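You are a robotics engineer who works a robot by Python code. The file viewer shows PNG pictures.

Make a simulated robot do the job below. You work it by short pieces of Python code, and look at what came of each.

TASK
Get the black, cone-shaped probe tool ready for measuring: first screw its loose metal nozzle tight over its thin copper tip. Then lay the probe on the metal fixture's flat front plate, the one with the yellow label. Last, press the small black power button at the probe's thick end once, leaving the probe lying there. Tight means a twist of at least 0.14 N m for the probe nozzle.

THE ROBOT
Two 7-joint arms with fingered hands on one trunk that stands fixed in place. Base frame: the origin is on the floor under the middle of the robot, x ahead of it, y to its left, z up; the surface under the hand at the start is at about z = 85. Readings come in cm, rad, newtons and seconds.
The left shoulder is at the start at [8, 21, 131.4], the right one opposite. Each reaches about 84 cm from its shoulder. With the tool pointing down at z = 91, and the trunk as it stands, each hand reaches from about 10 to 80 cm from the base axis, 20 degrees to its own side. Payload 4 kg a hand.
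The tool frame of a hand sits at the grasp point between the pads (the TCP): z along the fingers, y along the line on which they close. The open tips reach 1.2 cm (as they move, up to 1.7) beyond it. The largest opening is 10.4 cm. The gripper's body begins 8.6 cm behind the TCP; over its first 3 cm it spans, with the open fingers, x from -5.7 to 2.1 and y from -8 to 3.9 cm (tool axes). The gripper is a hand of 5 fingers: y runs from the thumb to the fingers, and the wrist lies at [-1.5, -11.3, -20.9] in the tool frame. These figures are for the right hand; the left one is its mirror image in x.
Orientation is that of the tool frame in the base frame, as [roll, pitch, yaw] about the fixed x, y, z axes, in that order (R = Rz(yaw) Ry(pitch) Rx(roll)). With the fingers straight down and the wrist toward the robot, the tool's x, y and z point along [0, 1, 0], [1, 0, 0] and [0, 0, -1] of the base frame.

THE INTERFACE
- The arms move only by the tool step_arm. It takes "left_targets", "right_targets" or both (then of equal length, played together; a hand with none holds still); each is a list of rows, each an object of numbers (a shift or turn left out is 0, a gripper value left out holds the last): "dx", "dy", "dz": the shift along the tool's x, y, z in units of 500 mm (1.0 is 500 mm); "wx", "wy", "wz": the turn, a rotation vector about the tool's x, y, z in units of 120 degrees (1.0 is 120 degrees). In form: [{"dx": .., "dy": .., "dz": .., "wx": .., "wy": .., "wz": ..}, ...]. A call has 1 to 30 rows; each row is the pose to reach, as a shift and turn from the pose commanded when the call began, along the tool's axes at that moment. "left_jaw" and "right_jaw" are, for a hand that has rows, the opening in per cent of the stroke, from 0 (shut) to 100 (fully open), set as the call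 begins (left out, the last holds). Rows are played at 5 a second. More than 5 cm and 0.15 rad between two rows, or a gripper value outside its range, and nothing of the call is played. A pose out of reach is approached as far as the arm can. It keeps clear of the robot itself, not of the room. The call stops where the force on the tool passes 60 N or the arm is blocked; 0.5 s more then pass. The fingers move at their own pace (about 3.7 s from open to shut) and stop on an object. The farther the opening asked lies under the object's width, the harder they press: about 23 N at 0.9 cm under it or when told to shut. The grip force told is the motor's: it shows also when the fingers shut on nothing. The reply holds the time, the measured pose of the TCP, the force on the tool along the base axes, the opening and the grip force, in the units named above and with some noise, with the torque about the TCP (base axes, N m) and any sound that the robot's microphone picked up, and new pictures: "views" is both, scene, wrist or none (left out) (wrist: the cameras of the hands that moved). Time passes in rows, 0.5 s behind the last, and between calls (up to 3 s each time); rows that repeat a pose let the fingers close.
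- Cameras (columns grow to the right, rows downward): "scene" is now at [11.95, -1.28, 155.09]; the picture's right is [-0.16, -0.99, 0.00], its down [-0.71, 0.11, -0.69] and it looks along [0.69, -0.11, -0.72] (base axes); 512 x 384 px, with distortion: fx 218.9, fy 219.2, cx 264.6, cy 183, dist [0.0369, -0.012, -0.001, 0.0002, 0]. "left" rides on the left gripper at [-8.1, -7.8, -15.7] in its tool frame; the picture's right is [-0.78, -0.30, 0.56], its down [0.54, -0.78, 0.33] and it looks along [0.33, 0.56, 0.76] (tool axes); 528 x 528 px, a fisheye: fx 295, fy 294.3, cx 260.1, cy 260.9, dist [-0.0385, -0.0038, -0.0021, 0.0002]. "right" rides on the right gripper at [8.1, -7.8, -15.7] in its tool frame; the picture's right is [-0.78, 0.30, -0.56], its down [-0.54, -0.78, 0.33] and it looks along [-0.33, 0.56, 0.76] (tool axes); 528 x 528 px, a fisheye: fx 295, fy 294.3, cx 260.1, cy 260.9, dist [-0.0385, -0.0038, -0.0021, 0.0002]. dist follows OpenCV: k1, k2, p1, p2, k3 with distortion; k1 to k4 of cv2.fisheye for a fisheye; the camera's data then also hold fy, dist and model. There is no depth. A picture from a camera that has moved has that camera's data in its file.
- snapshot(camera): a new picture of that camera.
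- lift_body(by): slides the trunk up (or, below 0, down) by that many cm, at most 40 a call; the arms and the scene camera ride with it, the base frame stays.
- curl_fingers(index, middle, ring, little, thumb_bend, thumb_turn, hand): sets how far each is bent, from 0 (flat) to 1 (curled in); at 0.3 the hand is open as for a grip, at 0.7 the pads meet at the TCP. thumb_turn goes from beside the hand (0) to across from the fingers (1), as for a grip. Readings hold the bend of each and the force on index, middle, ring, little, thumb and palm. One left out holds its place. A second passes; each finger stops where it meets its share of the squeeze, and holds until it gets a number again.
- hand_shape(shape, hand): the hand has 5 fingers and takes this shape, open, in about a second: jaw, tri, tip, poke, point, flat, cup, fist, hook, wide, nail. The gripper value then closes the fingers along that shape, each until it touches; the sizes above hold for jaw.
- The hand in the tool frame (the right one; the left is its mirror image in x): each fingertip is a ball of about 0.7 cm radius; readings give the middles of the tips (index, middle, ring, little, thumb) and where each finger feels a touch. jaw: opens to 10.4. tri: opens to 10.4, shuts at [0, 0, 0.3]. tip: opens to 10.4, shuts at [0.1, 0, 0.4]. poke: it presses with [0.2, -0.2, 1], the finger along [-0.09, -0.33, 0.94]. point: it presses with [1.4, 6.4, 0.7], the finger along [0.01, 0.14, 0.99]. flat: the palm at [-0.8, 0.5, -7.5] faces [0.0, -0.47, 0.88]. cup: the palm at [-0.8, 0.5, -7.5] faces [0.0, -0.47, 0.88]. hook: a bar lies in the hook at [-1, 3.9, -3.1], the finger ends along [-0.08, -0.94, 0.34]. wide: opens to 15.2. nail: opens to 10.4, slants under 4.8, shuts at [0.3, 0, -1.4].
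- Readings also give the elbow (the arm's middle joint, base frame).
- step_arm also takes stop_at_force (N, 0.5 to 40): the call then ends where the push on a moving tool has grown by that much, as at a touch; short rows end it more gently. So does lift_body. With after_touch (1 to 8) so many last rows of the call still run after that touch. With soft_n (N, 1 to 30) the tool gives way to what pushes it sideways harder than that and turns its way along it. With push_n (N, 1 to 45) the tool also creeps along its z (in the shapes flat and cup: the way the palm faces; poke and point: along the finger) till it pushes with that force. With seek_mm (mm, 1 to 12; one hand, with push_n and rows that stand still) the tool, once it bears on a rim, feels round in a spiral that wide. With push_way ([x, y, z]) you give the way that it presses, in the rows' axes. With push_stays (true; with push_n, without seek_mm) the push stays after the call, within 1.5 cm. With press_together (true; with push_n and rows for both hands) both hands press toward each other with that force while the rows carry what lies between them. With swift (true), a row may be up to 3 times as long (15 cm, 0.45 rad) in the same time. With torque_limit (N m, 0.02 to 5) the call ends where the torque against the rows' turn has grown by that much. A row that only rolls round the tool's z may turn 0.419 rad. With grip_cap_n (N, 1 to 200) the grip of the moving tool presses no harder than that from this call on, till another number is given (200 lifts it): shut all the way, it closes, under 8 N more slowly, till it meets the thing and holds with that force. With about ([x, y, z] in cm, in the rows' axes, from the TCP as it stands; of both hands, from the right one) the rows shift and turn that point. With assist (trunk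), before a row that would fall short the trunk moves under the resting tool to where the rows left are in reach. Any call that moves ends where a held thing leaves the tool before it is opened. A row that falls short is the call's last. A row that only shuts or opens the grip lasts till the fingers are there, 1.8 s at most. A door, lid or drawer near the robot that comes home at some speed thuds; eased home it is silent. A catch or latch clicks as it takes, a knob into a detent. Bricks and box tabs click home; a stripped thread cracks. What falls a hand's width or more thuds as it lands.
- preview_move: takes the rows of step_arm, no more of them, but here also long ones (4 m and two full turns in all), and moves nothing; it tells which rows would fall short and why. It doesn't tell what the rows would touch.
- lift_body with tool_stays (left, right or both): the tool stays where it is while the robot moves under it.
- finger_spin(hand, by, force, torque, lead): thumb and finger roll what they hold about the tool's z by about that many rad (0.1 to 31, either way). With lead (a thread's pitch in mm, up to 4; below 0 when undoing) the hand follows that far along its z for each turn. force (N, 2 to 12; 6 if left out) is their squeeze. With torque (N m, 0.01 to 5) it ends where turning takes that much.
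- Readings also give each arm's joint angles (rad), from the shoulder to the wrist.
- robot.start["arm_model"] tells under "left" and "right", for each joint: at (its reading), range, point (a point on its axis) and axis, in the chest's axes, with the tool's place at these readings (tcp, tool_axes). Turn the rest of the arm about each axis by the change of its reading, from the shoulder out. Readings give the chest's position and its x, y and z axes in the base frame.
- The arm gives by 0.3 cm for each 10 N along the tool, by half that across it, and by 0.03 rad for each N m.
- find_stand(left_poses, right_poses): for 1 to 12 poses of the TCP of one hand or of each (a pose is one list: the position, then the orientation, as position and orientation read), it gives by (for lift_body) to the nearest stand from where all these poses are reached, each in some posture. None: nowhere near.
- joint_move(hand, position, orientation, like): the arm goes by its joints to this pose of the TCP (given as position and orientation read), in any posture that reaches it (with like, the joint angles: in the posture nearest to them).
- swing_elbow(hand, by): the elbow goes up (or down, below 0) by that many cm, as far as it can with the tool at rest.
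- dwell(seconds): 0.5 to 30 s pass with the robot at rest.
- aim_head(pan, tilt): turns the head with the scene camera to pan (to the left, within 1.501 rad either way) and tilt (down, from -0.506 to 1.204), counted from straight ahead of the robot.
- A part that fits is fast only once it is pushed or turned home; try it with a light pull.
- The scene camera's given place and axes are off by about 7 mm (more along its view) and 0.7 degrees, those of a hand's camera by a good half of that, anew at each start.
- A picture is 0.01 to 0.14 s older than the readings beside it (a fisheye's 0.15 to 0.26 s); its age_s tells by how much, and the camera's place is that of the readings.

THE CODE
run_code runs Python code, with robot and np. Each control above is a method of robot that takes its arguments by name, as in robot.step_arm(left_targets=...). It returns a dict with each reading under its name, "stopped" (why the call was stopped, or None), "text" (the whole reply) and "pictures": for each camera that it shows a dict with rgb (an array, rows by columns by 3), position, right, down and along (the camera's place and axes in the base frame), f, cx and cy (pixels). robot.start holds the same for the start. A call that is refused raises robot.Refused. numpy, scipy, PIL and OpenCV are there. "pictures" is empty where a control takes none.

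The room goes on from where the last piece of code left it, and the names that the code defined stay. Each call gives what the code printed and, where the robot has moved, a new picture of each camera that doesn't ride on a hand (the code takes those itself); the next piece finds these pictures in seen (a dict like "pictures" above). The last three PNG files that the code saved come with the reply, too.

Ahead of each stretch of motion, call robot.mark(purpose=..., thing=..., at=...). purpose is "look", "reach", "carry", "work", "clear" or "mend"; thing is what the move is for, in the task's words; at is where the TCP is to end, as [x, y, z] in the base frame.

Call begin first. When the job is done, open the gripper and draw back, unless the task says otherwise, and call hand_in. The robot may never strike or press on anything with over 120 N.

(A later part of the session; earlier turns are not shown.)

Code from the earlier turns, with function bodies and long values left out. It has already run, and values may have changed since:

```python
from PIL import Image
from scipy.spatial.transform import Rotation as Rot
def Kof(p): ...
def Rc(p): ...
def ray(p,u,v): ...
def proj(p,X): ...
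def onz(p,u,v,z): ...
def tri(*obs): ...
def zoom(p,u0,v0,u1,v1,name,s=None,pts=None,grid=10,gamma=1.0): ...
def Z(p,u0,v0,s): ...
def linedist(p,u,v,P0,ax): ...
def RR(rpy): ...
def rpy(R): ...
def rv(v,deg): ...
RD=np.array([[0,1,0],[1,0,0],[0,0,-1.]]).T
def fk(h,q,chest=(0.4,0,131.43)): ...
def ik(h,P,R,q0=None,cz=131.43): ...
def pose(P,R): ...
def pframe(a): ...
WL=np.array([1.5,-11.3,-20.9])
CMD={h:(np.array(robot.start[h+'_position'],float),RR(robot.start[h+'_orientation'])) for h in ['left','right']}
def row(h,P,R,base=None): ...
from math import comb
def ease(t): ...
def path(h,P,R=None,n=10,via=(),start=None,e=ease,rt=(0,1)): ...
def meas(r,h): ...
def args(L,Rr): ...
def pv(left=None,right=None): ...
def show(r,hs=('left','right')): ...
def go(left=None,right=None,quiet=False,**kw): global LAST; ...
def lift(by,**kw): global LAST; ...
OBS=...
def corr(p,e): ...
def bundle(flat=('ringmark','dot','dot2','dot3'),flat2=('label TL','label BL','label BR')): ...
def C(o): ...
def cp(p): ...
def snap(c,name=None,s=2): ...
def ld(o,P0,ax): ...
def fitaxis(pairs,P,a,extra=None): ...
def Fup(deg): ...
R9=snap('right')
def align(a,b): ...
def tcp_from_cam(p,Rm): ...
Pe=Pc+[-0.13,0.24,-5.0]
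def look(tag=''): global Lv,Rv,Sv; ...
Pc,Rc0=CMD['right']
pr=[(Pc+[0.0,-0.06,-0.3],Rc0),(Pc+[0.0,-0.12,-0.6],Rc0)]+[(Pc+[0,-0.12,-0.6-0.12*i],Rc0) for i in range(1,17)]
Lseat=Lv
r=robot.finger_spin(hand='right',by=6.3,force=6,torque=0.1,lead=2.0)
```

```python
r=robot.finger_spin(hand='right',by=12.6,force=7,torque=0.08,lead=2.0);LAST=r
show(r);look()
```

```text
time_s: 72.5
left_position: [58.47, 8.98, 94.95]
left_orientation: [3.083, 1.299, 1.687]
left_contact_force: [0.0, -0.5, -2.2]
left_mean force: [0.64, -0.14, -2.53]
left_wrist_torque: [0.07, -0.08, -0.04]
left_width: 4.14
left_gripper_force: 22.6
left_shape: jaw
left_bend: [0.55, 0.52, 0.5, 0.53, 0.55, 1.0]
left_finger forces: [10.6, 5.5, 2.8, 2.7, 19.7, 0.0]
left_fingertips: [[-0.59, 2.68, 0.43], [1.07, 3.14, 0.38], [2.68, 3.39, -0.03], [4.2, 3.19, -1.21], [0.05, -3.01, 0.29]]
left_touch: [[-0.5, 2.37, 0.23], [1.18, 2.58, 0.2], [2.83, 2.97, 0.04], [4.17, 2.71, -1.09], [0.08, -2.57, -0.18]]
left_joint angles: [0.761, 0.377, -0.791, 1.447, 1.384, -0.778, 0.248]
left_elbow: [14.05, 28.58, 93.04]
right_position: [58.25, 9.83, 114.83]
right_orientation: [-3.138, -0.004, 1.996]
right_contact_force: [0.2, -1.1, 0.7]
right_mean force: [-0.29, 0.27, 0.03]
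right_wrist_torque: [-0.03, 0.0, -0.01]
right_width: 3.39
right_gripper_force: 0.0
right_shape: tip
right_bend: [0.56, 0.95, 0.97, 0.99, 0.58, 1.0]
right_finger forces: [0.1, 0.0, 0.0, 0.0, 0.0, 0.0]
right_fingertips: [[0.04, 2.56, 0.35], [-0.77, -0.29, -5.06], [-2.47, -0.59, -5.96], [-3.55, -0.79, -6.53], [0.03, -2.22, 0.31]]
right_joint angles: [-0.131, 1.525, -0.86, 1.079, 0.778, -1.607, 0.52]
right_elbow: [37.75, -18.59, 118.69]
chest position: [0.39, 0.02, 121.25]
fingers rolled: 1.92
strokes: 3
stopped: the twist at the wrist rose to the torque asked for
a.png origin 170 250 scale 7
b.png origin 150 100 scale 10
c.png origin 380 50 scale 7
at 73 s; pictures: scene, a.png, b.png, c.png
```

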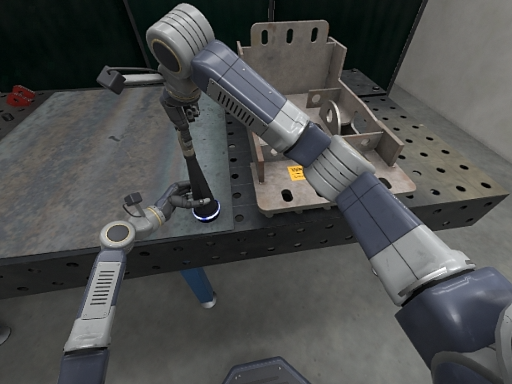

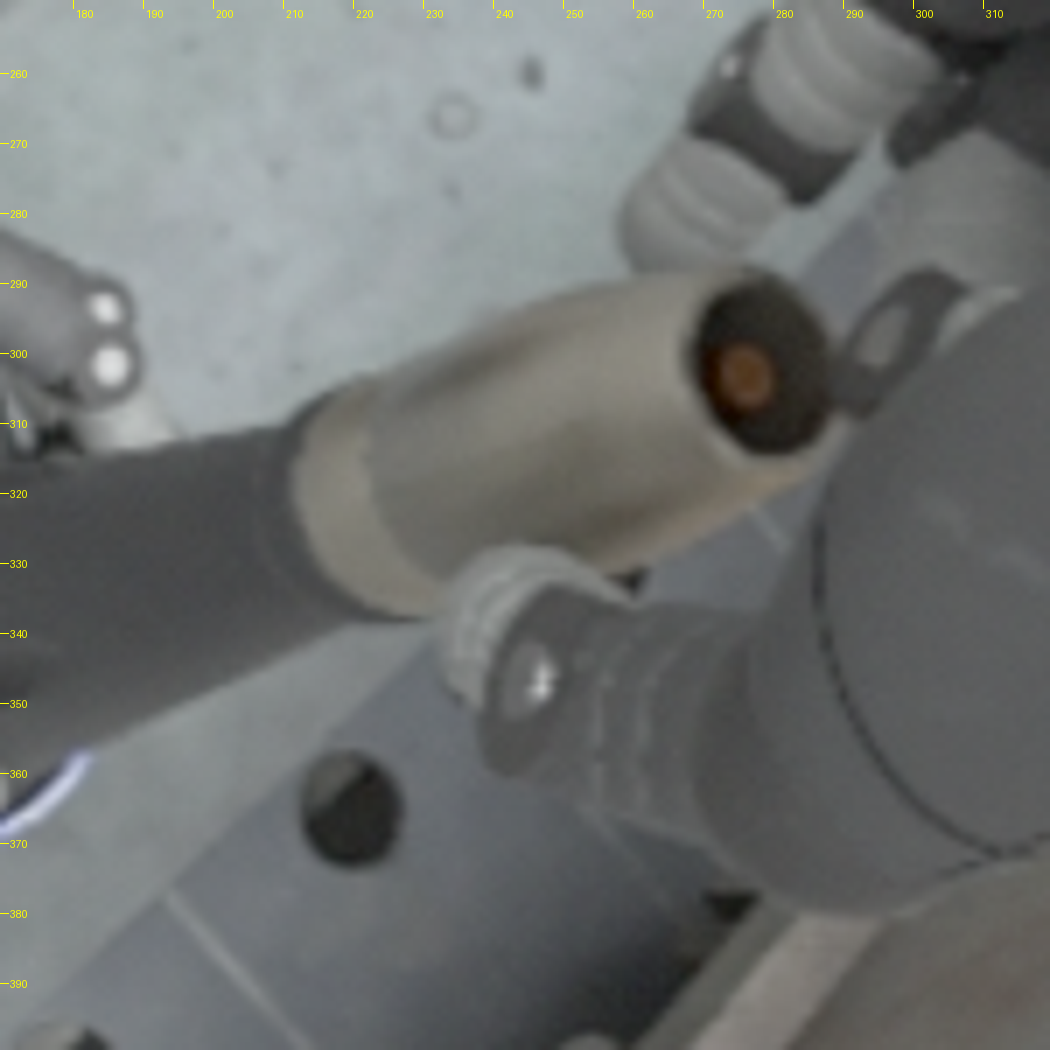

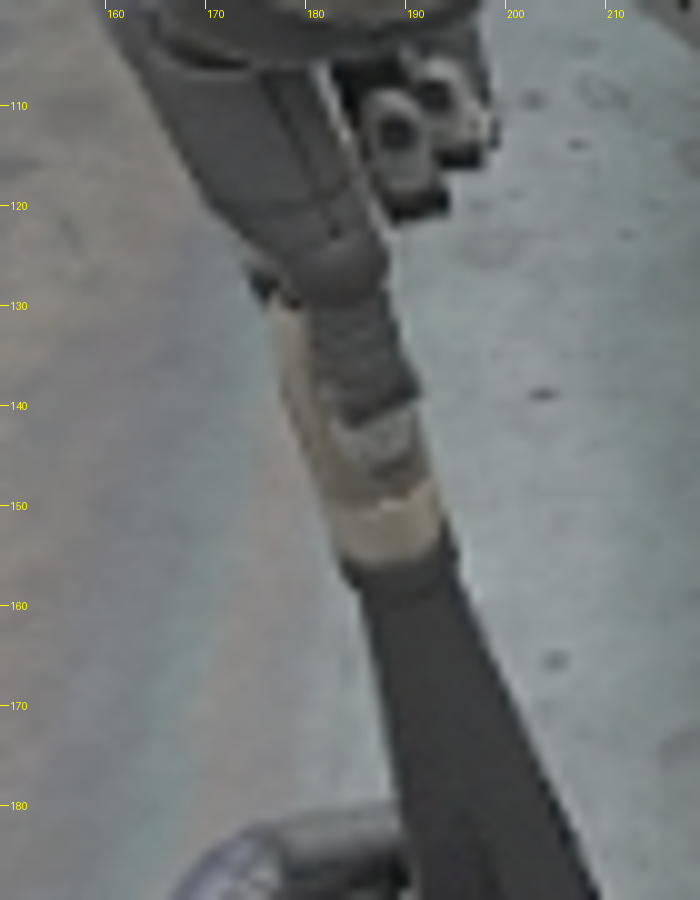

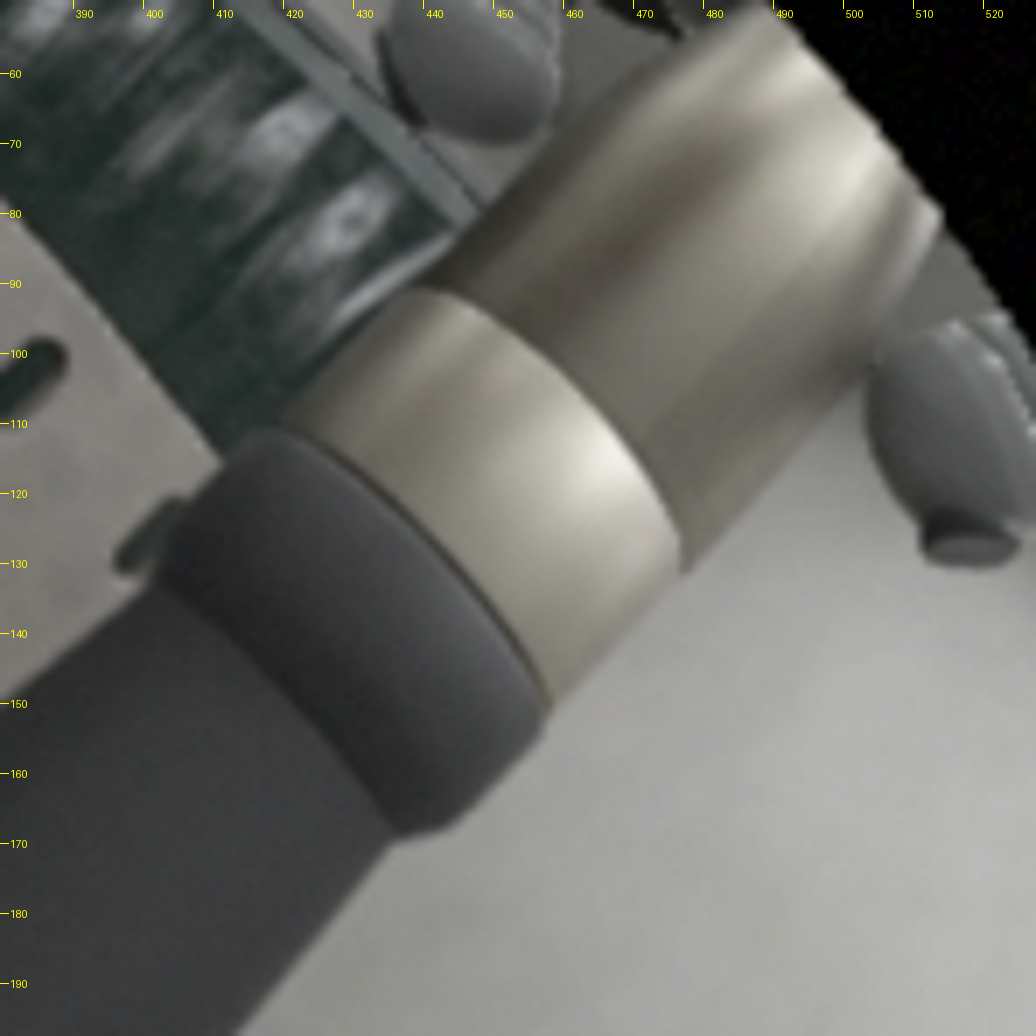

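```python
Lsnug=Lv
r=robot.step_arm(right_targets=[dict(dx=0)]*7,right_jaw=0,grip_cap_n=200);LAST=r
for k in ['right_width','right_finger forces','right_fingertips','right_touch','right_wrist_torque','left_wrist_torque','right_mean force']: print(k,r.get(k))
r=robot.step_arm(right_targets=[dict(wz=0.035*i/2.0944) for i in range(1,19)],torque_limit=0.19);LAST=r
show(r);CMD['right']=meas(r,'right')
look()
Image.fromarray(Lv['rgb']).resize((1056,1056),Image.LANCZOS).save('b.png')
```

```text
right_width 2.1
right_finger forces [20.5, 0.0, 0.0, 0.0, 19.9, 0.0]
right_fingertips [[0.02, 1.82, 0.43], [-0.92, -0.29, -5.89], [-2.53, -0.49, -6.49], [-3.72, -0.64, -6.96], [0.0, -1.72, 0.3]]
right_touch [[-0.01, 1.43, 0.39], None, None, None, [0.02, -1.18, 0.2]]
right_wrist_torque [0.01, 0.01, 0.01]
left_wrist_torque [0.1, -0.09, 0.01]
right_mean force [0.35, 0.1, 0.2]
time_s: 77.6
left_position: [58.42, 9.08, 94.98]
left_orientation: [3.073, 1.298, 1.67]
left_contact_force: [-0.5, 0.4, -3.6]
left_wrist_torque: [0.02, -0.07, -0.11]
left_width: 4.14
left_gripper_force: 22.8
left_shape: jaw
left_bend: [0.55, 0.52, 0.5, 0.54, 0.55, 1.0]
left_finger forces: [9.6, 5.0, 2.5, 3.3, 19.4, 0.0]
left_fingertips: [[-0.59, 2.68, 0.43], [1.07, 3.14, 0.38], [2.8, 3.42, -0.04], [4.38, 3.06, -1.38], [0.05, -3.01, 0.29]]
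left_touch: [[-0.56, 2.21, 0.27], [1.19, 2.63, 0.21], [2.76, 2.9, -0.06], [4.38, 2.72, -1.1], [0.17, -2.51, -0.08]]
left_joint angles: [0.761, 0.38, -0.787, 1.442, 1.396, -0.785, 0.237]
left_elbow: [13.92, 28.5, 92.69]
right_position: [58.31, 9.98, 114.82]
right_orientation: [-3.136, 0.0, 1.738]
right_contact_force: [0.6, 0.5, -0.3]
right_wrist_torque: [-0.01, -0.03, 0.09]
right_width: 2.1
right_gripper_force: 23.0
right_shape: tip
right_bend: [0.62, 1.0, 1.0, 1.0, 0.62, 1.0]
right_finger forces: [20.8, 0.0, 0.0, 0.1, 20.3, 0.1]
right_fingertips: [[0.35, 1.7, 0.34], [-0.88, -0.19, -5.82], [-2.52, -0.48, -6.62], [-3.7, -0.61, -7.12], [-0.22, -1.71, 0.29]]
right_touch: [[0.32, 1.37, 0.38], -, -, -, [-0.08, -1.19, 0.33]]
right_joint angles: [-0.194, 1.548, -0.895, 1.051, 0.654, -1.7, 0.773]
right_elbow: [37.88, -17.11, 119.63]
right joints allow a turn about the tool's z of: [1.047, -1.571]
chest position: [0.41, 0.06, 121.25]
stopped in row 9 (right hand): the torque grew by the amount asked; the commanded pose is now the measured one
a.png origin 170 250 scale 7
b.png origin 150 100 scale 10
c.png origin 380 50 scale 7
at 78 s; pictures: scene, a.png, c.png, b.png
```

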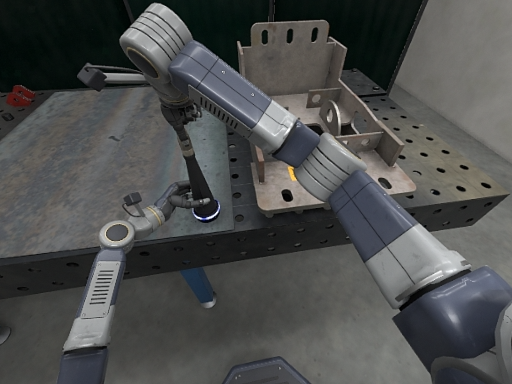

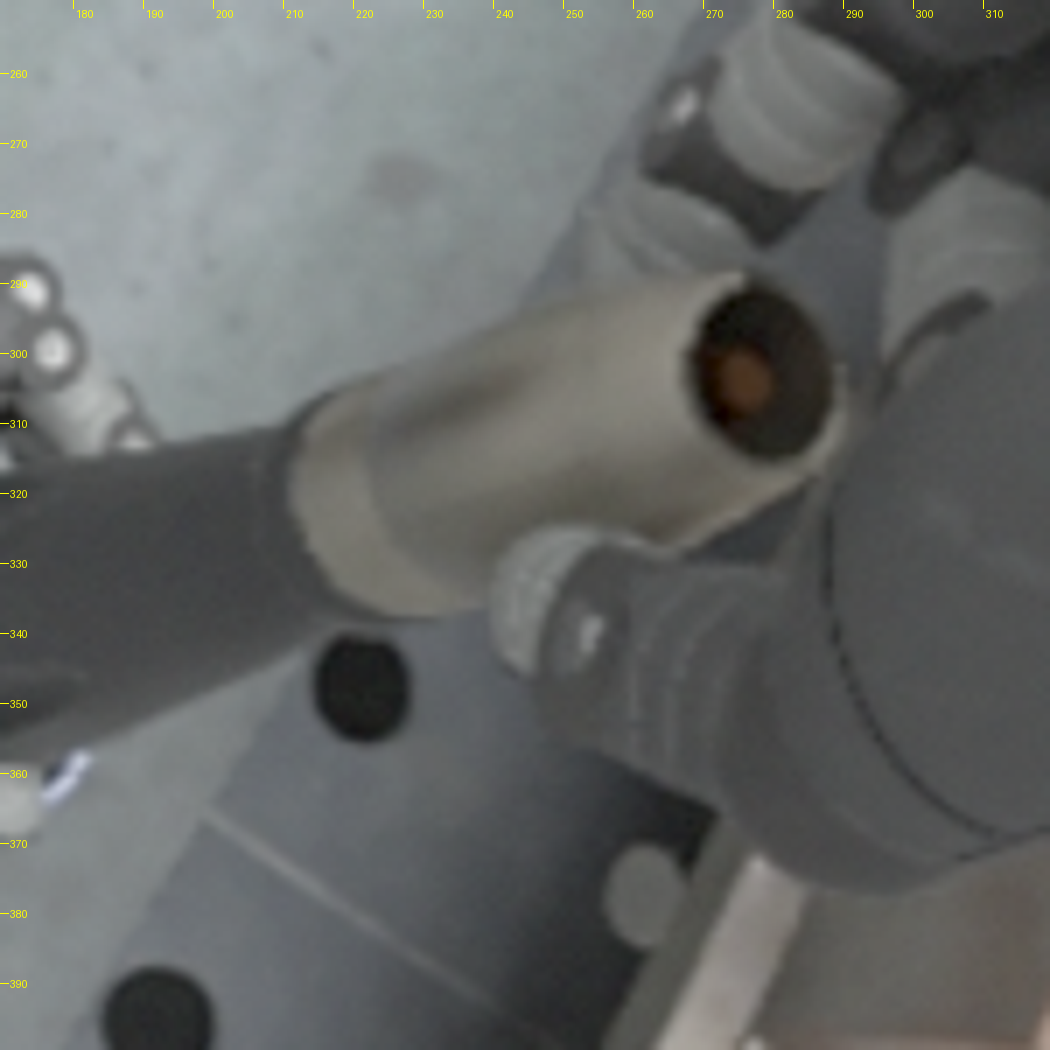

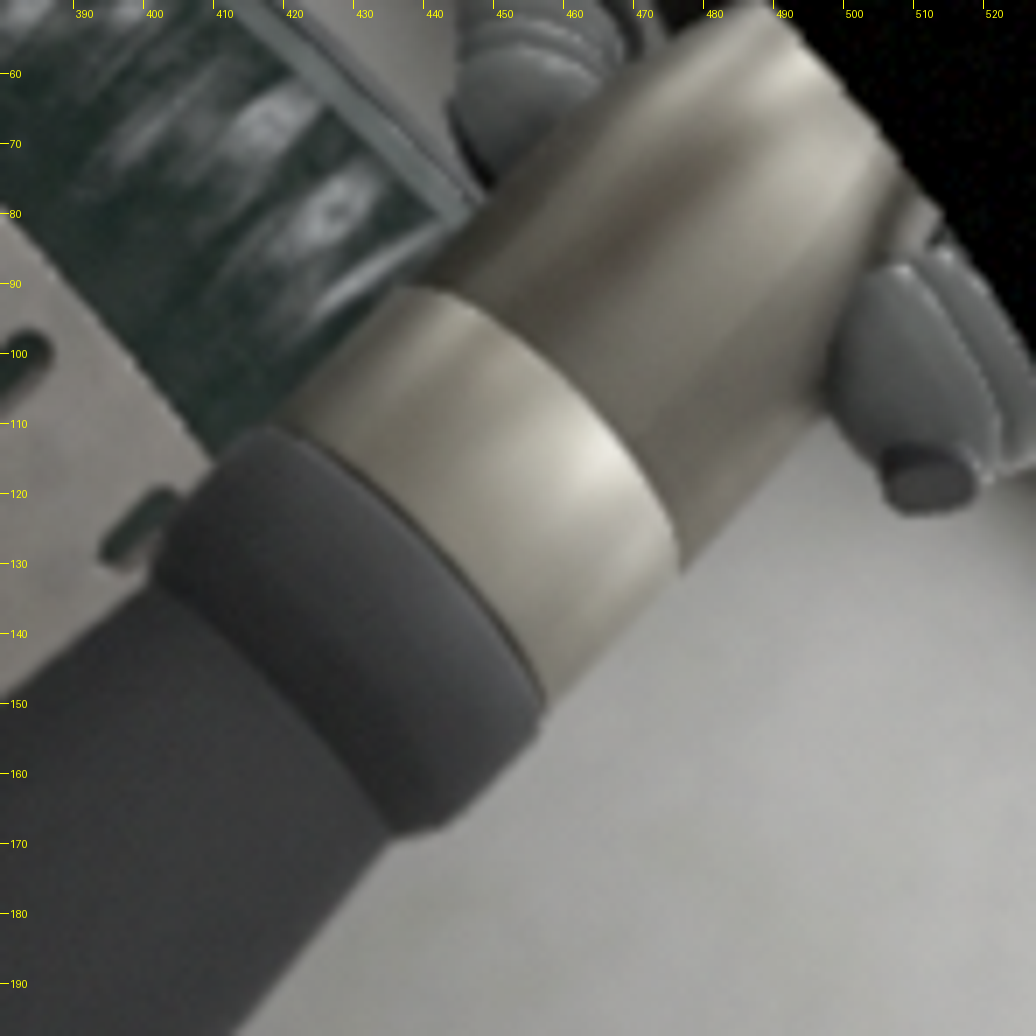

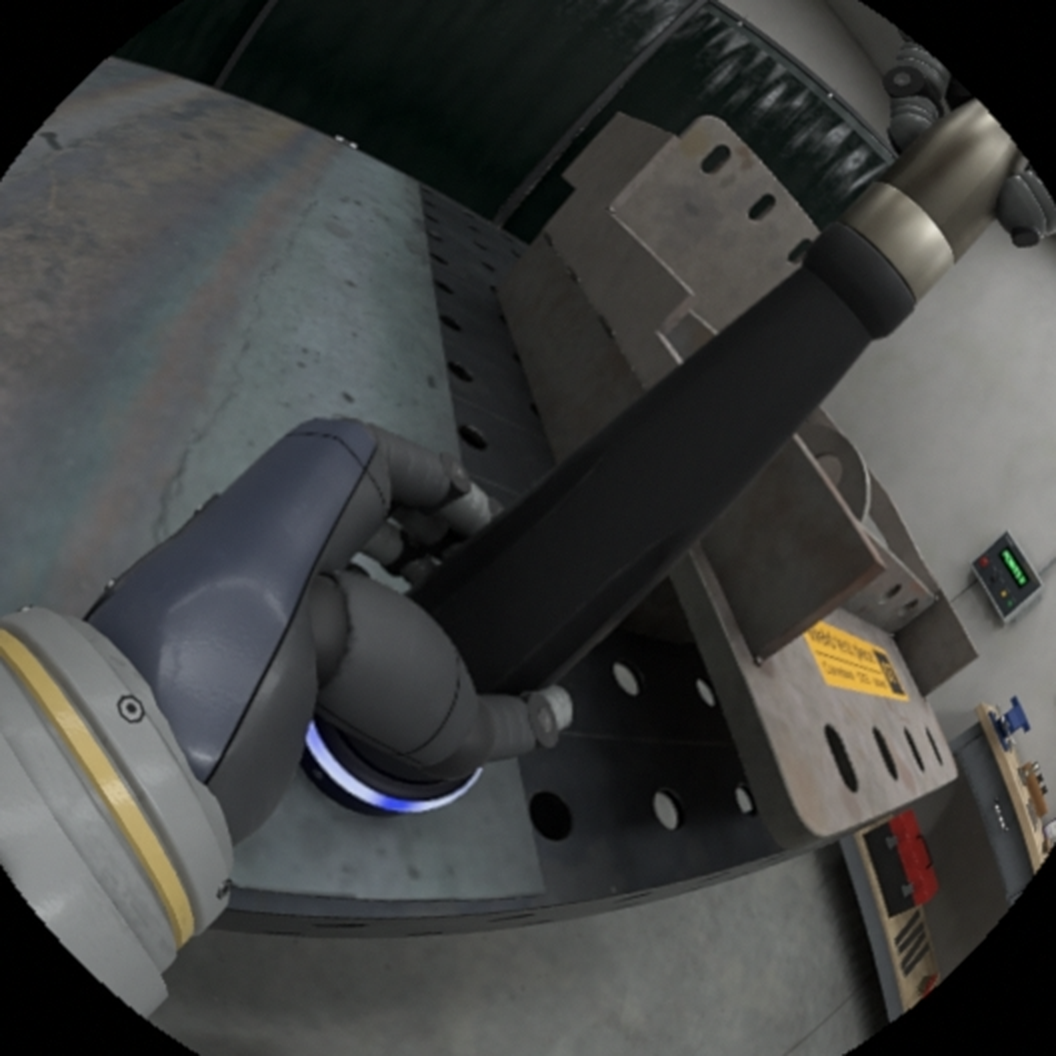

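```python
def disp(ps,u,v,ang,w=26):
    a=np.mean([p['rgb'].astype(float) for p in ps],0).astype(np.uint8)
    return Image.fromarray(a).crop((u-w,v-w,u+w,v+w)).resize((520,520),Image.LANCZOS).rotate(ang,Image.BICUBIC)
now=[snap('left') for i in range(4)]
im=Image.new('RGB',(1560,520))
for i,ps in enumerate([[Lseat],[Lsnug],now]): im.paste(disp(ps,502,288,58),(520*i,0))
im.save('a.png')
```

```text
at 78 s; pictures: a.png
```

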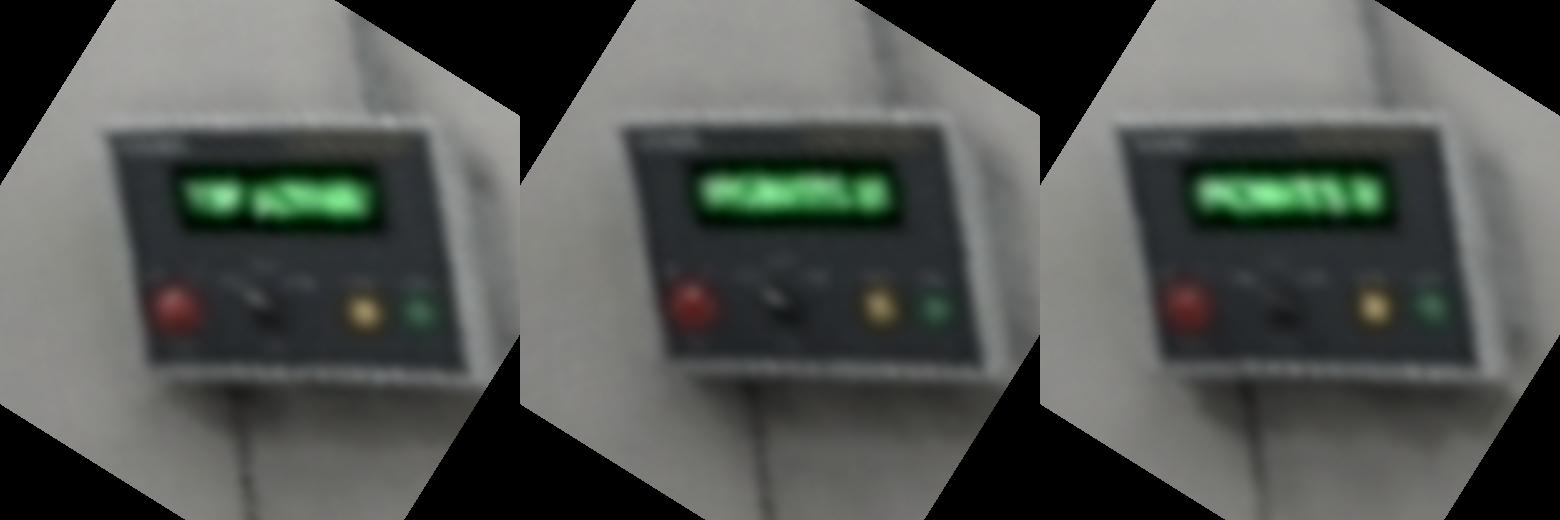

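```python
r=robot.step_arm(right_targets=[dict(wz=0.025*i/2.0944) for i in range(1,9)],torque_limit=0.16);LAST=r
show(r);CMD['right']=meas(r,'right')
look()
```

```text
time_s: 79.3
left_position: [58.49, 9.0, 95.05]
left_orientation: [3.074, 1.302, 1.66]
left_contact_force: [0.0, -0.6, -4.0]
left_wrist_torque: [-0.02, -0.03, -0.26]
left_width: 4.08
left_gripper_force: 22.8
left_shape: jaw
left_bend: [0.55, 0.52, 0.5, 0.53, 0.55, 1.0]
left_finger forces: [8.7, 4.7, 2.2, 3.5, 18.6, 0.1]
left_fingertips: [[-0.65, 2.58, 0.46], [1.11, 3.05, 0.4], [2.8, 3.42, -0.04], [4.36, 3.09, -1.27], [0.05, -3.01, 0.29]]
left_touch: [[-0.52, 2.17, 0.17], [1.12, 2.64, 0.14], [2.82, 2.88, 0.0], [4.43, 2.73, -1.13], [0.11, -2.51, -0.12]]
left_joint angles: [0.757, 0.387, -0.787, 1.435, 1.408, -0.792, 0.23]
left_elbow: [14.22, 28.81, 93.05]
right_position: [58.26, 9.96, 114.84]
right_orientation: [-3.137, 0.0, 1.653]
right_contact_force: [0.4, 0.2, -0.4]
right_wrist_torque: [0.06, -0.04, 0.25]
right_width: 2.06
right_gripper_force: 23.2
right_shape: tip
right_bend: [0.62, 1.0, 1.0, 1.0, 0.62, 1.0]
right_finger forces: [22.4, 0.0, 0.0, 0.0, 21.8, 0.0]
right_fingertips: [[0.23, 1.8, 0.38], [-0.88, -0.19, -5.82], [-2.52, -0.48, -6.62], [-3.7, -0.61, -7.12], [-0.06, -1.68, 0.19]]
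right_touch: [[0.19, 1.32, 0.34], -, -, -, [-0.01, -1.17, 0.33]]
right_joint angles: [-0.218, 1.557, -0.906, 1.031, 0.62, -1.735, 0.848]
right_elbow: [37.63, -16.0, 119.49]
right joints allow a turn about the tool's z of: [1.047, -1.745]
chest position: [0.41, 0.06, 121.25]
stopped in row 5 (right hand): the torque grew by the amount asked; the commanded pose is now the measured one
a.png origin 170 250 scale 7
b.png origin 150 100 scale 10
c.png origin 380 50 scale 7
at 79 s; pictures: scene, a.png, b.png, c.png
```

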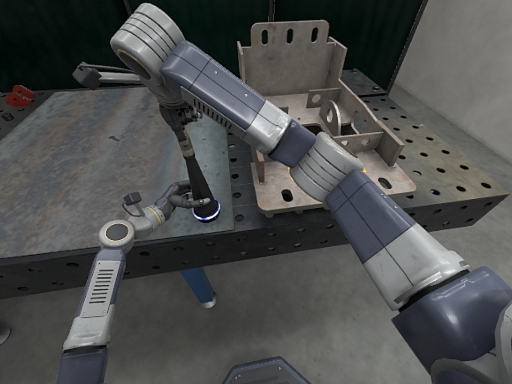

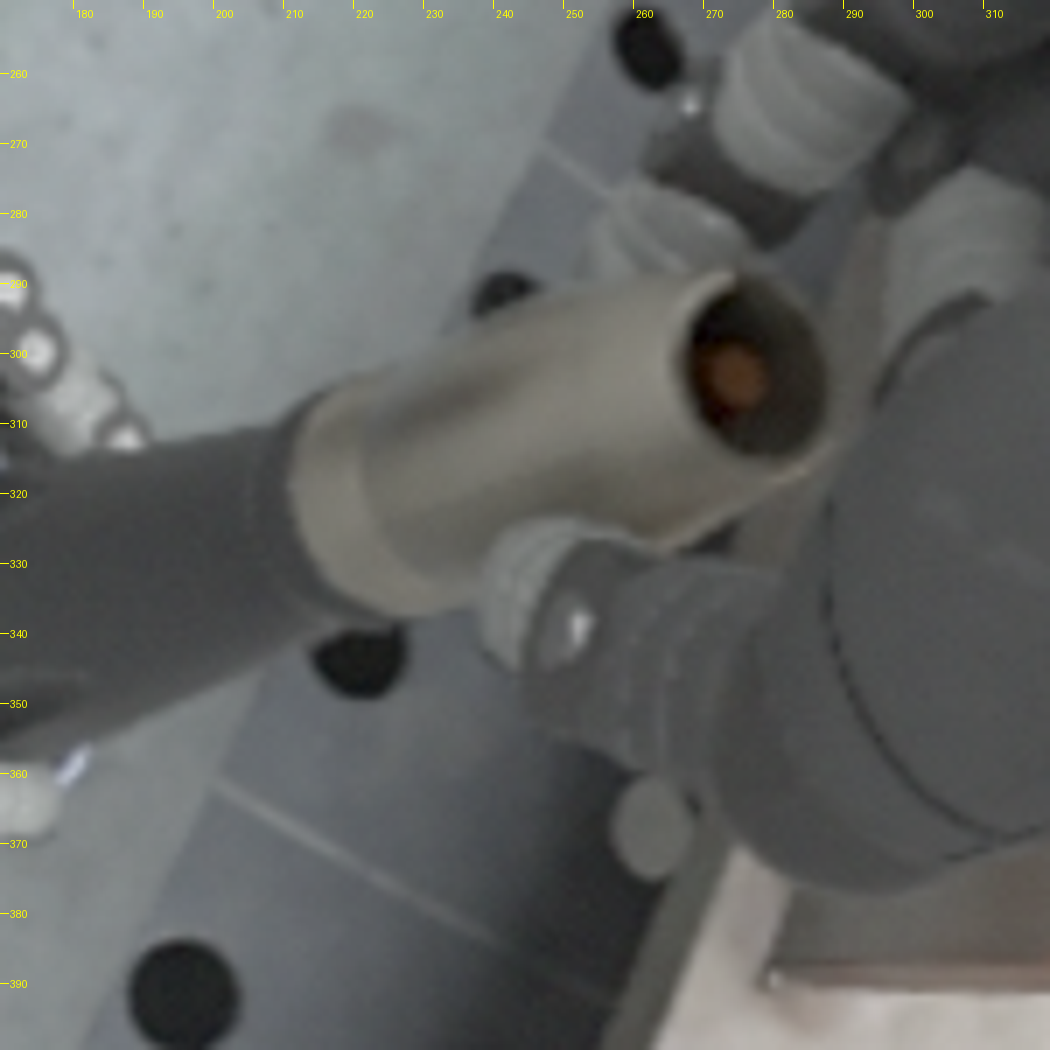

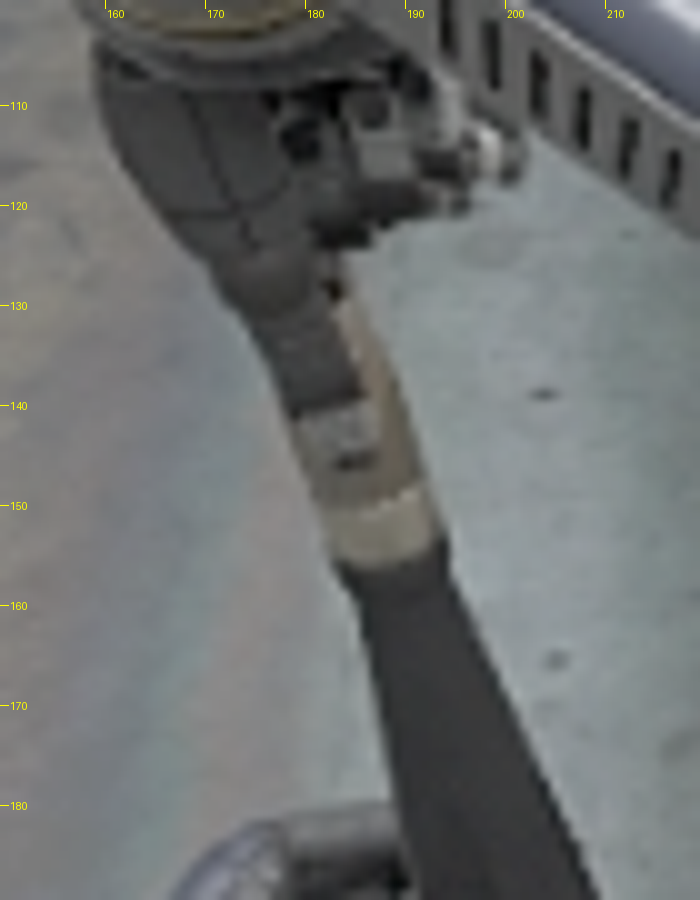

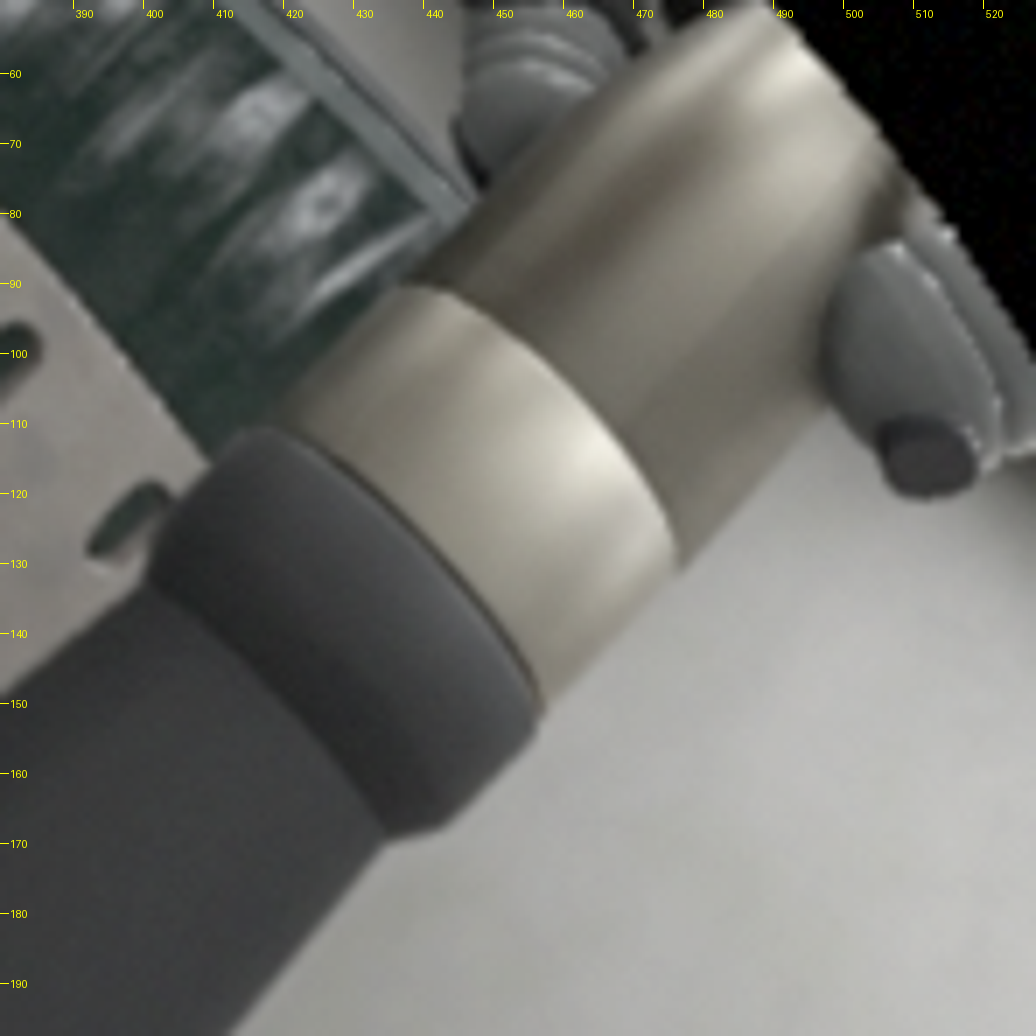

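```python
Pc,Rc0=CMD['right']
RW=rv([0,0,1],35)@RD
pr=[(Pc,Rc0)]*3+path('right',[52,-48,122],RW,n=24,via=[Pc+[0,0,16],Pc+[0,-4,9],[55,-30,123]],rt=(0.2,1))
for P_,_ in pr[3:12]: print(P_)
if pv(None,pr):
    robot.mark(purpose='clear',thing='metal nozzle',at=[52,-48,122])
    r=go(right=pr,right_jaw=48,quiet=True);show(r)
    L13=snap('left','l.png');R13=snap('right','r.png');S13=snap('scene');M13=meas(r,'left')
    zoom(S13,150,100,250,230,'c.png',gamma=.7)
```

```text
[ 58.26    9.959 115.161]
[ 58.26    9.95  116.047]
[ 58.259   9.907 117.344]
[ 58.255   9.785 118.87 ]
[ 58.243   9.513 120.44 ]
[ 58.214   8.994 121.895]
[ 58.159   8.113 123.115]
[ 58.063   6.75  124.029]
[ 57.915   4.795 124.614]
every row is in reach
right fingertips at the last pose, as now bent (base frame): [[52.9, -46.7, 121.6], [51.9, -48.8, 127.8], [52.6, -50.2, 128.5], [53.1, -51.3, 129.0], [50.1, -48.9, 121.7]]
Traceback (most recent call last):
  File "code35", line 8, in <module>
    r=go(right=pr,right_jaw=48,quiet=True);show(r)
  File "code8", line 28, in go
    r=robot.step_arm(**args(left,right),**kw);LAST=r
Refused: row 17 steps farther than a row can; nothing moved
at 79 s; pictures: scene
```

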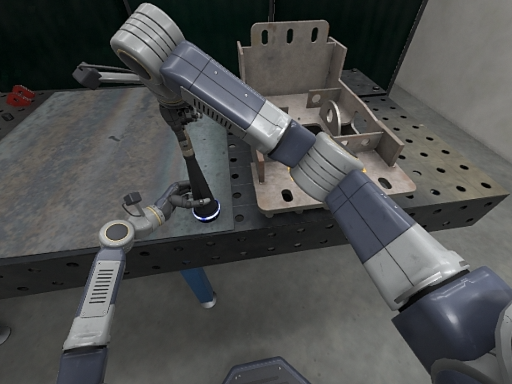

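```python
def path2(h,P,R=None,n=10,via=(),start=None,e=ease,rt=(0,1)):
    Pc,Rc_=start or CMD[h]
    if R is None: R=Rc_
    Cc=[np.array(Pc)]+[np.array(v,float) for v in via]+[np.array(P,float)];k=len(Cc)-1
    U=np.linspace(0,1,400);B=np.array([sum(comb(k,j)*u**j*(1-u)**(k-j)*Cc[j] for j in range(k+1)) for u in U])
    L=np.r_[0,np.cumsum(np.linalg.norm(np.diff(B,axis=0),axis=1))];L/=L[-1]
    w=Rot.from_matrix(Rc_.T@R).as_rotvec();out=[]
    for i in range(1,n+1):
        u=e(i/n);ur=e(float(np.clip((i/n-rt[0])/(rt[1]-rt[0]),0,1)))
        out.append((np.array([np.interp(u,L,B[:,j]) for j in range(3)]),Rc_@Rot.from_rotvec(w*ur).as_matrix()))
    return out
pr=[(Pc,Rc0)]*3+path2('right',[52,-48,122],RW,n=24,via=[Pc+[0,0,16],Pc+[0,-4,9],[55,-30,123]],rt=(0.2,1))
print(max(np.linalg.norm(p[0]-q[0]) for p,q in zip(pr,pr[1:])))
if pv(None,pr):
    robot.mark(purpose='clear',thing='metal nozzle',at=[52,-48,122])
    r=go(right=pr,right_jaw=48,quiet=True);show(r)
    L13=snap('left','l.png');R13=snap('right','r.png');S13=snap('scene');M13=meas(r,'left')
    zoom(S13,150,100,250,230,'c.png',gamma=.7)
```

```text
4.0929566996377
every row is in reach
right fingertips at the last pose, as now bent (base frame): [[52.9, -46.7, 121.6], [51.9, -48.8, 127.8], [52.6, -50.2, 128.5], [53.1, -51.3, 129.0], [50.1, -48.9, 121.7]]
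time_s: 86.6
left_position: [58.47, 8.81, 95.01]
left_orientation: [3.08, 1.3, 1.671]
left_contact_force: [-0.2, -0.2, -4.7]
left_wrist_torque: [0.02, -0.05, -0.01]
left_width: 3.99
left_gripper_force: 23.3
left_shape: jaw
left_bend: [0.55, 0.52, 0.5, 0.54, 0.55, 1.0]
left_finger forces: [9.0, 5.2, 2.3, 3.7, 19.9, 0.0]
left_fingertips: [[-0.53, 2.59, 0.38], [0.91, 2.94, 0.39], [2.81, 3.28, 0.05], [4.23, 3.15, -1.33], [0.05, -3.01, 0.29]]
left_touch: [[-0.45, 2.17, 0.29], [1.07, 2.61, 0.24], [2.79, 2.88, 0.08], [4.28, 2.7, -1.1], [0.09, -2.47, -0.03]]
left_joint angles: [0.757, 0.384, -0.789, 1.438, 1.4, -0.785, 0.237]
left_elbow: [14.22, 28.81, 93.05]
right_position: [51.63, -47.69, 121.87]
right_orientation: [3.138, -0.005, 2.173]
right_contact_force: [0.2, -0.1, 0.5]
right_wrist_torque: [0.05, 0.02, -0.01]
right_width: 5.01
right_gripper_force: 0.1
right_shape: tip
right_bend: [0.5, 0.93, 0.95, 0.96, 0.5, 1.0]
right_finger forces: [0.0, 0.0, 0.0, 0.0, 0.1, 0.0]
right_fingertips: [[0.06, 3.16, 0.37], [-0.89, -0.35, -4.72], [-2.43, -0.67, -5.48], [-3.57, -0.89, -6.22], [0.0, -3.26, 0.32]]
right_joint angles: [1.031, 1.655, -0.6, 0.819, 1.429, -1.874, -0.752]
right_elbow: [22.44, -47.5, 122.0]
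right joints allow a turn about the tool's z of: [1.745, -0.175]
chest position: [0.24, -0.14, 121.34]
c.png origin 150 100 scale 8
at 87 s; pictures: scene, l.png, r.png, c.png
```

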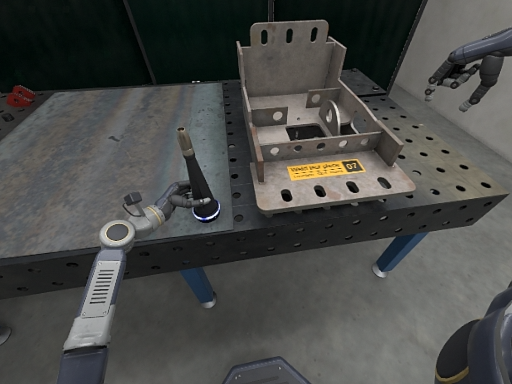

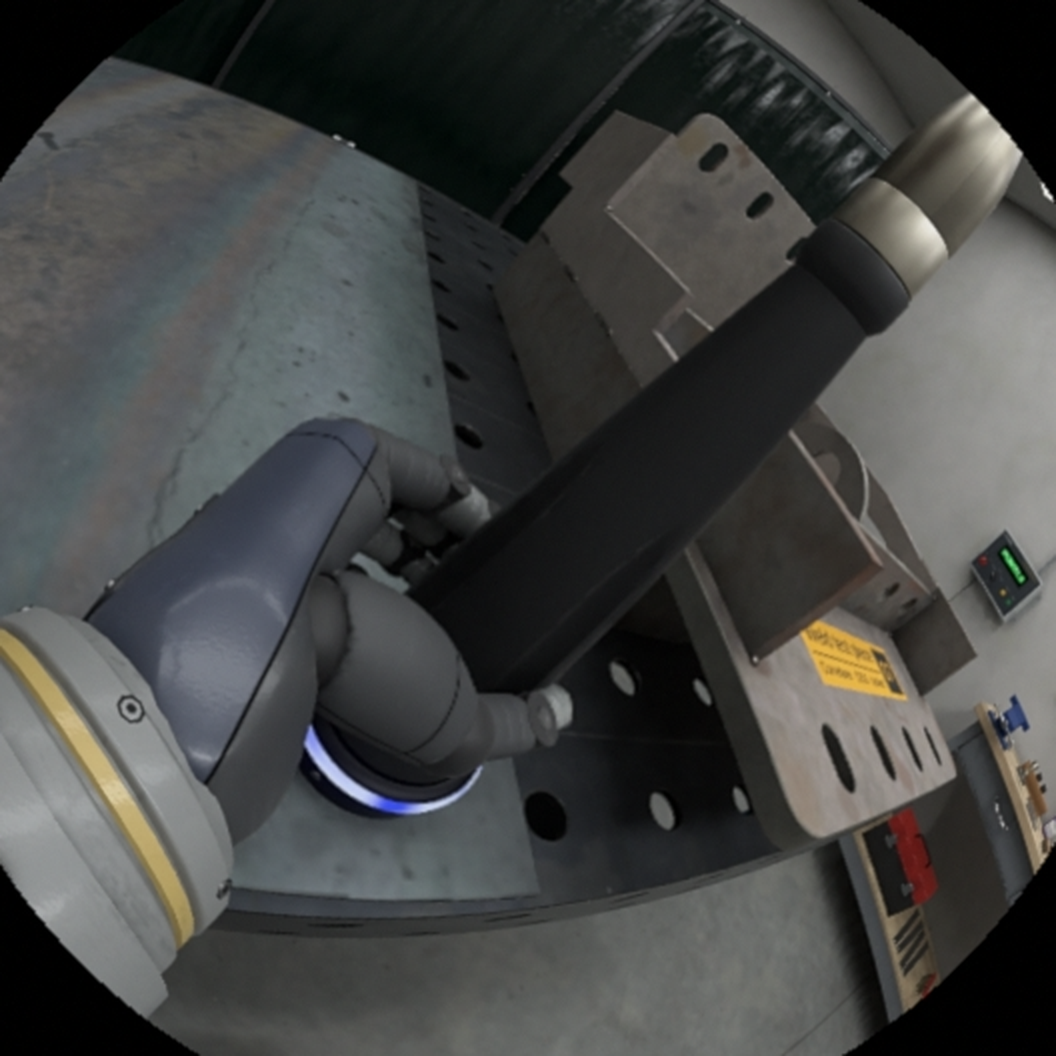

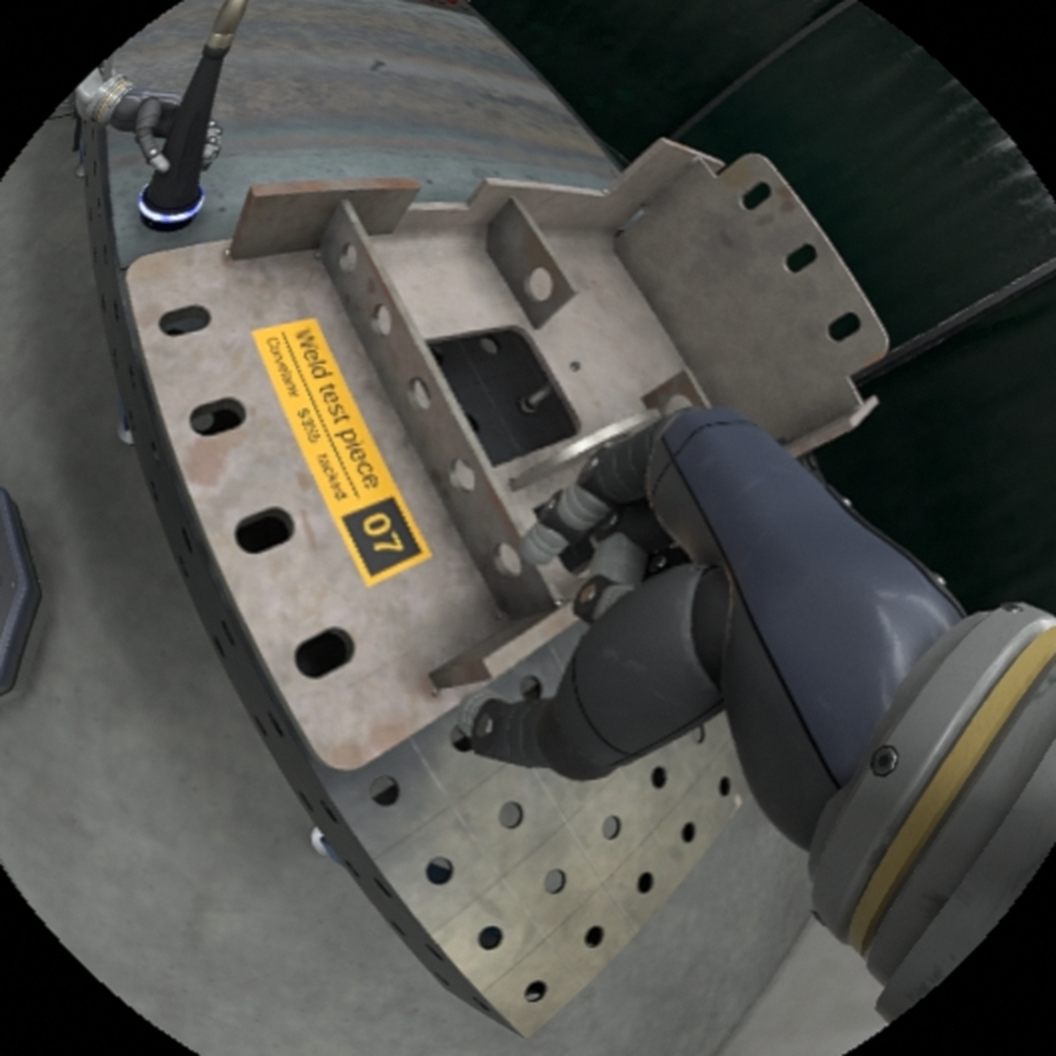

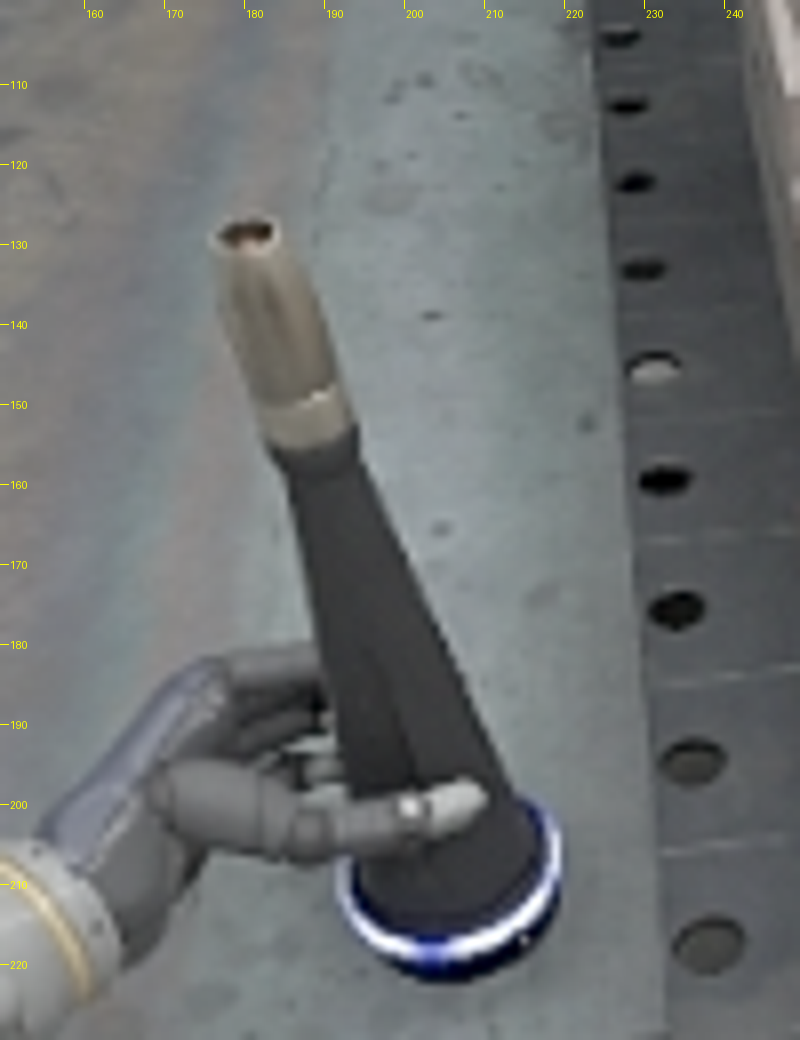

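```python
r13=Z(R13,0,0,2);l13=Z(L13,0,0,2);s13=Z(S13,150,100,8);r9f=Z(R9,0,0,2)
OBS['label TL']+=[r13(316,318),r9f(531,743)];OBS['label BL']+=[r13(251,331),r9f(500,797)];OBS['label BR']+=[r13(370,586),r9f(660,887),l13(909,702)]
OBS['slot1']+=[r13(184.5,321),l13(838,759)];OBS['slot3']+=[r13(264,530)];OBS['slot4']+=[r13(325,653)]
X=bundle()
Pm,Rm=M13
top=onz(*C(s13(247,234)),117.0);ring=onz(*C(s13(450,872)),87.7);print(top,ring)
aa=(ring-top)/np.linalg.norm(ring-top)
at=Rm.T@aa;Tt=Rm.T@(top+aa*0.25-Pm);print('tip in tool',Tt,'axis',at,'grip',Tt+21.8*at)
def Ft(at,roll):
    z=(rv([1,0,0],-roll)@rv([0,1,0],15)).T@np.array([0,0,1.]);z=z-at*(at@z);z/=np.linalg.norm(z);return np.array([at,np.cross(z,at),z]).T
ZP=X['label BL'][2]
def place(yaw,xr,yr,up=0,roll=10):
    Fq=pframe(rv([0,0,1],yaw)@np.array([0,1,.114]));R=Fq@Ft(at,roll).T
    return np.array([xr,yr,ZP+4.25+up])-R@(Tt+28.8*at),R
for yaw in (-8,-11,-14):
    P_,R_=place(yaw,61.3,-14.6);w=P_+R_@WL;print(yaw,P_,'tip',P_+R_@Tt,'end',P_+R_@(Tt+31.3*at),'wrist',w,np.linalg.norm(w-[7.9,20.85,121.4]))
```

```text
rms 0.4828794506774623 max 2.3657856191985616
scene [0.126 0.225 0.908] [0.182 0.013 0.183]
left [ 0.209  0.04  -0.45 ] [ 0.138  0.234 -0.428]
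right [-0.084 -0.077 -0.132] [-0.45  -0.048 -0.237]
noz top [62.968  8.183 92.14 ] [0.088 0.098 0.131]
button [78.134 20.141 93.985] [0.14  0.094 0.164]
tip [48.779 20.09  86.122] [0.095 0.1   0.168]
step [51.501 20.11  86.548] [0.097 0.104 0.169]
ringmark [57.859 13.02  85.537] [0.083 0.097 0.139]
dot [55.506  9.739 85.538] [0.084 0.104 0.14 ]
dot2 [82.319 11.543 85.538] [0.125 0.104 0.144]
dot3 [65.527  8.934 85.539] [0.095 0.107 0.147]
label TL [ 65.939 -17.802  95.193] [0.099 0.113 0.125]
label BL [ 59.419 -17.71   95.183] [0.095 0.113 0.127]
label BR [ 59.48  -42.668  95.182] [0.11  0.123 0.125]
slot1 [ 53.694 -14.76   94.917] [0.092 0.115 0.106]
slot3 [ 53.613 -35.335  95.093] [0.109 0.117 0.151]
slot4 [ 53.642 -45.682  95.013] [0.12  0.122 0.174]
post base [60.014 -8.207 95.019] [0.15  0.119 0.371]
post top [ 59.994  -8.192 103.794] [0.153 0.111 0.334]
rib top [ 69.474  -9.278 102.364] [0.318 0.121 0.477]
[ 58.441  10.149 117.   ] [58.374 10.175 87.7  ]
tip in tool [-20.591   0.542  -7.082] axis [ 0.964 -0.019  0.266] grip [ 0.421  0.137 -1.288]
-8 [ 60.443 -21.409  97.285] tip [ 57.318 -42.936  96.171] end [ 61.646 -12.14   99.717] wrist [ 44.993 -25.239 114.988] 59.507918107371374
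-11 [ 60.088 -21.355  97.285] tip [ 55.84  -42.689  96.171] end [ 61.774 -12.162  99.717] wrist [ 44.458 -24.371 114.988] 58.50273178730874
-14 [ 59.736 -21.282  97.285] tip [ 54.377 -42.365  96.171] end [ 61.901 -12.19   99.717] wrist [ 43.97  -23.476 114.988] 57.50633163338285
at 87 s; pictures: none, as the robot has not moved
```

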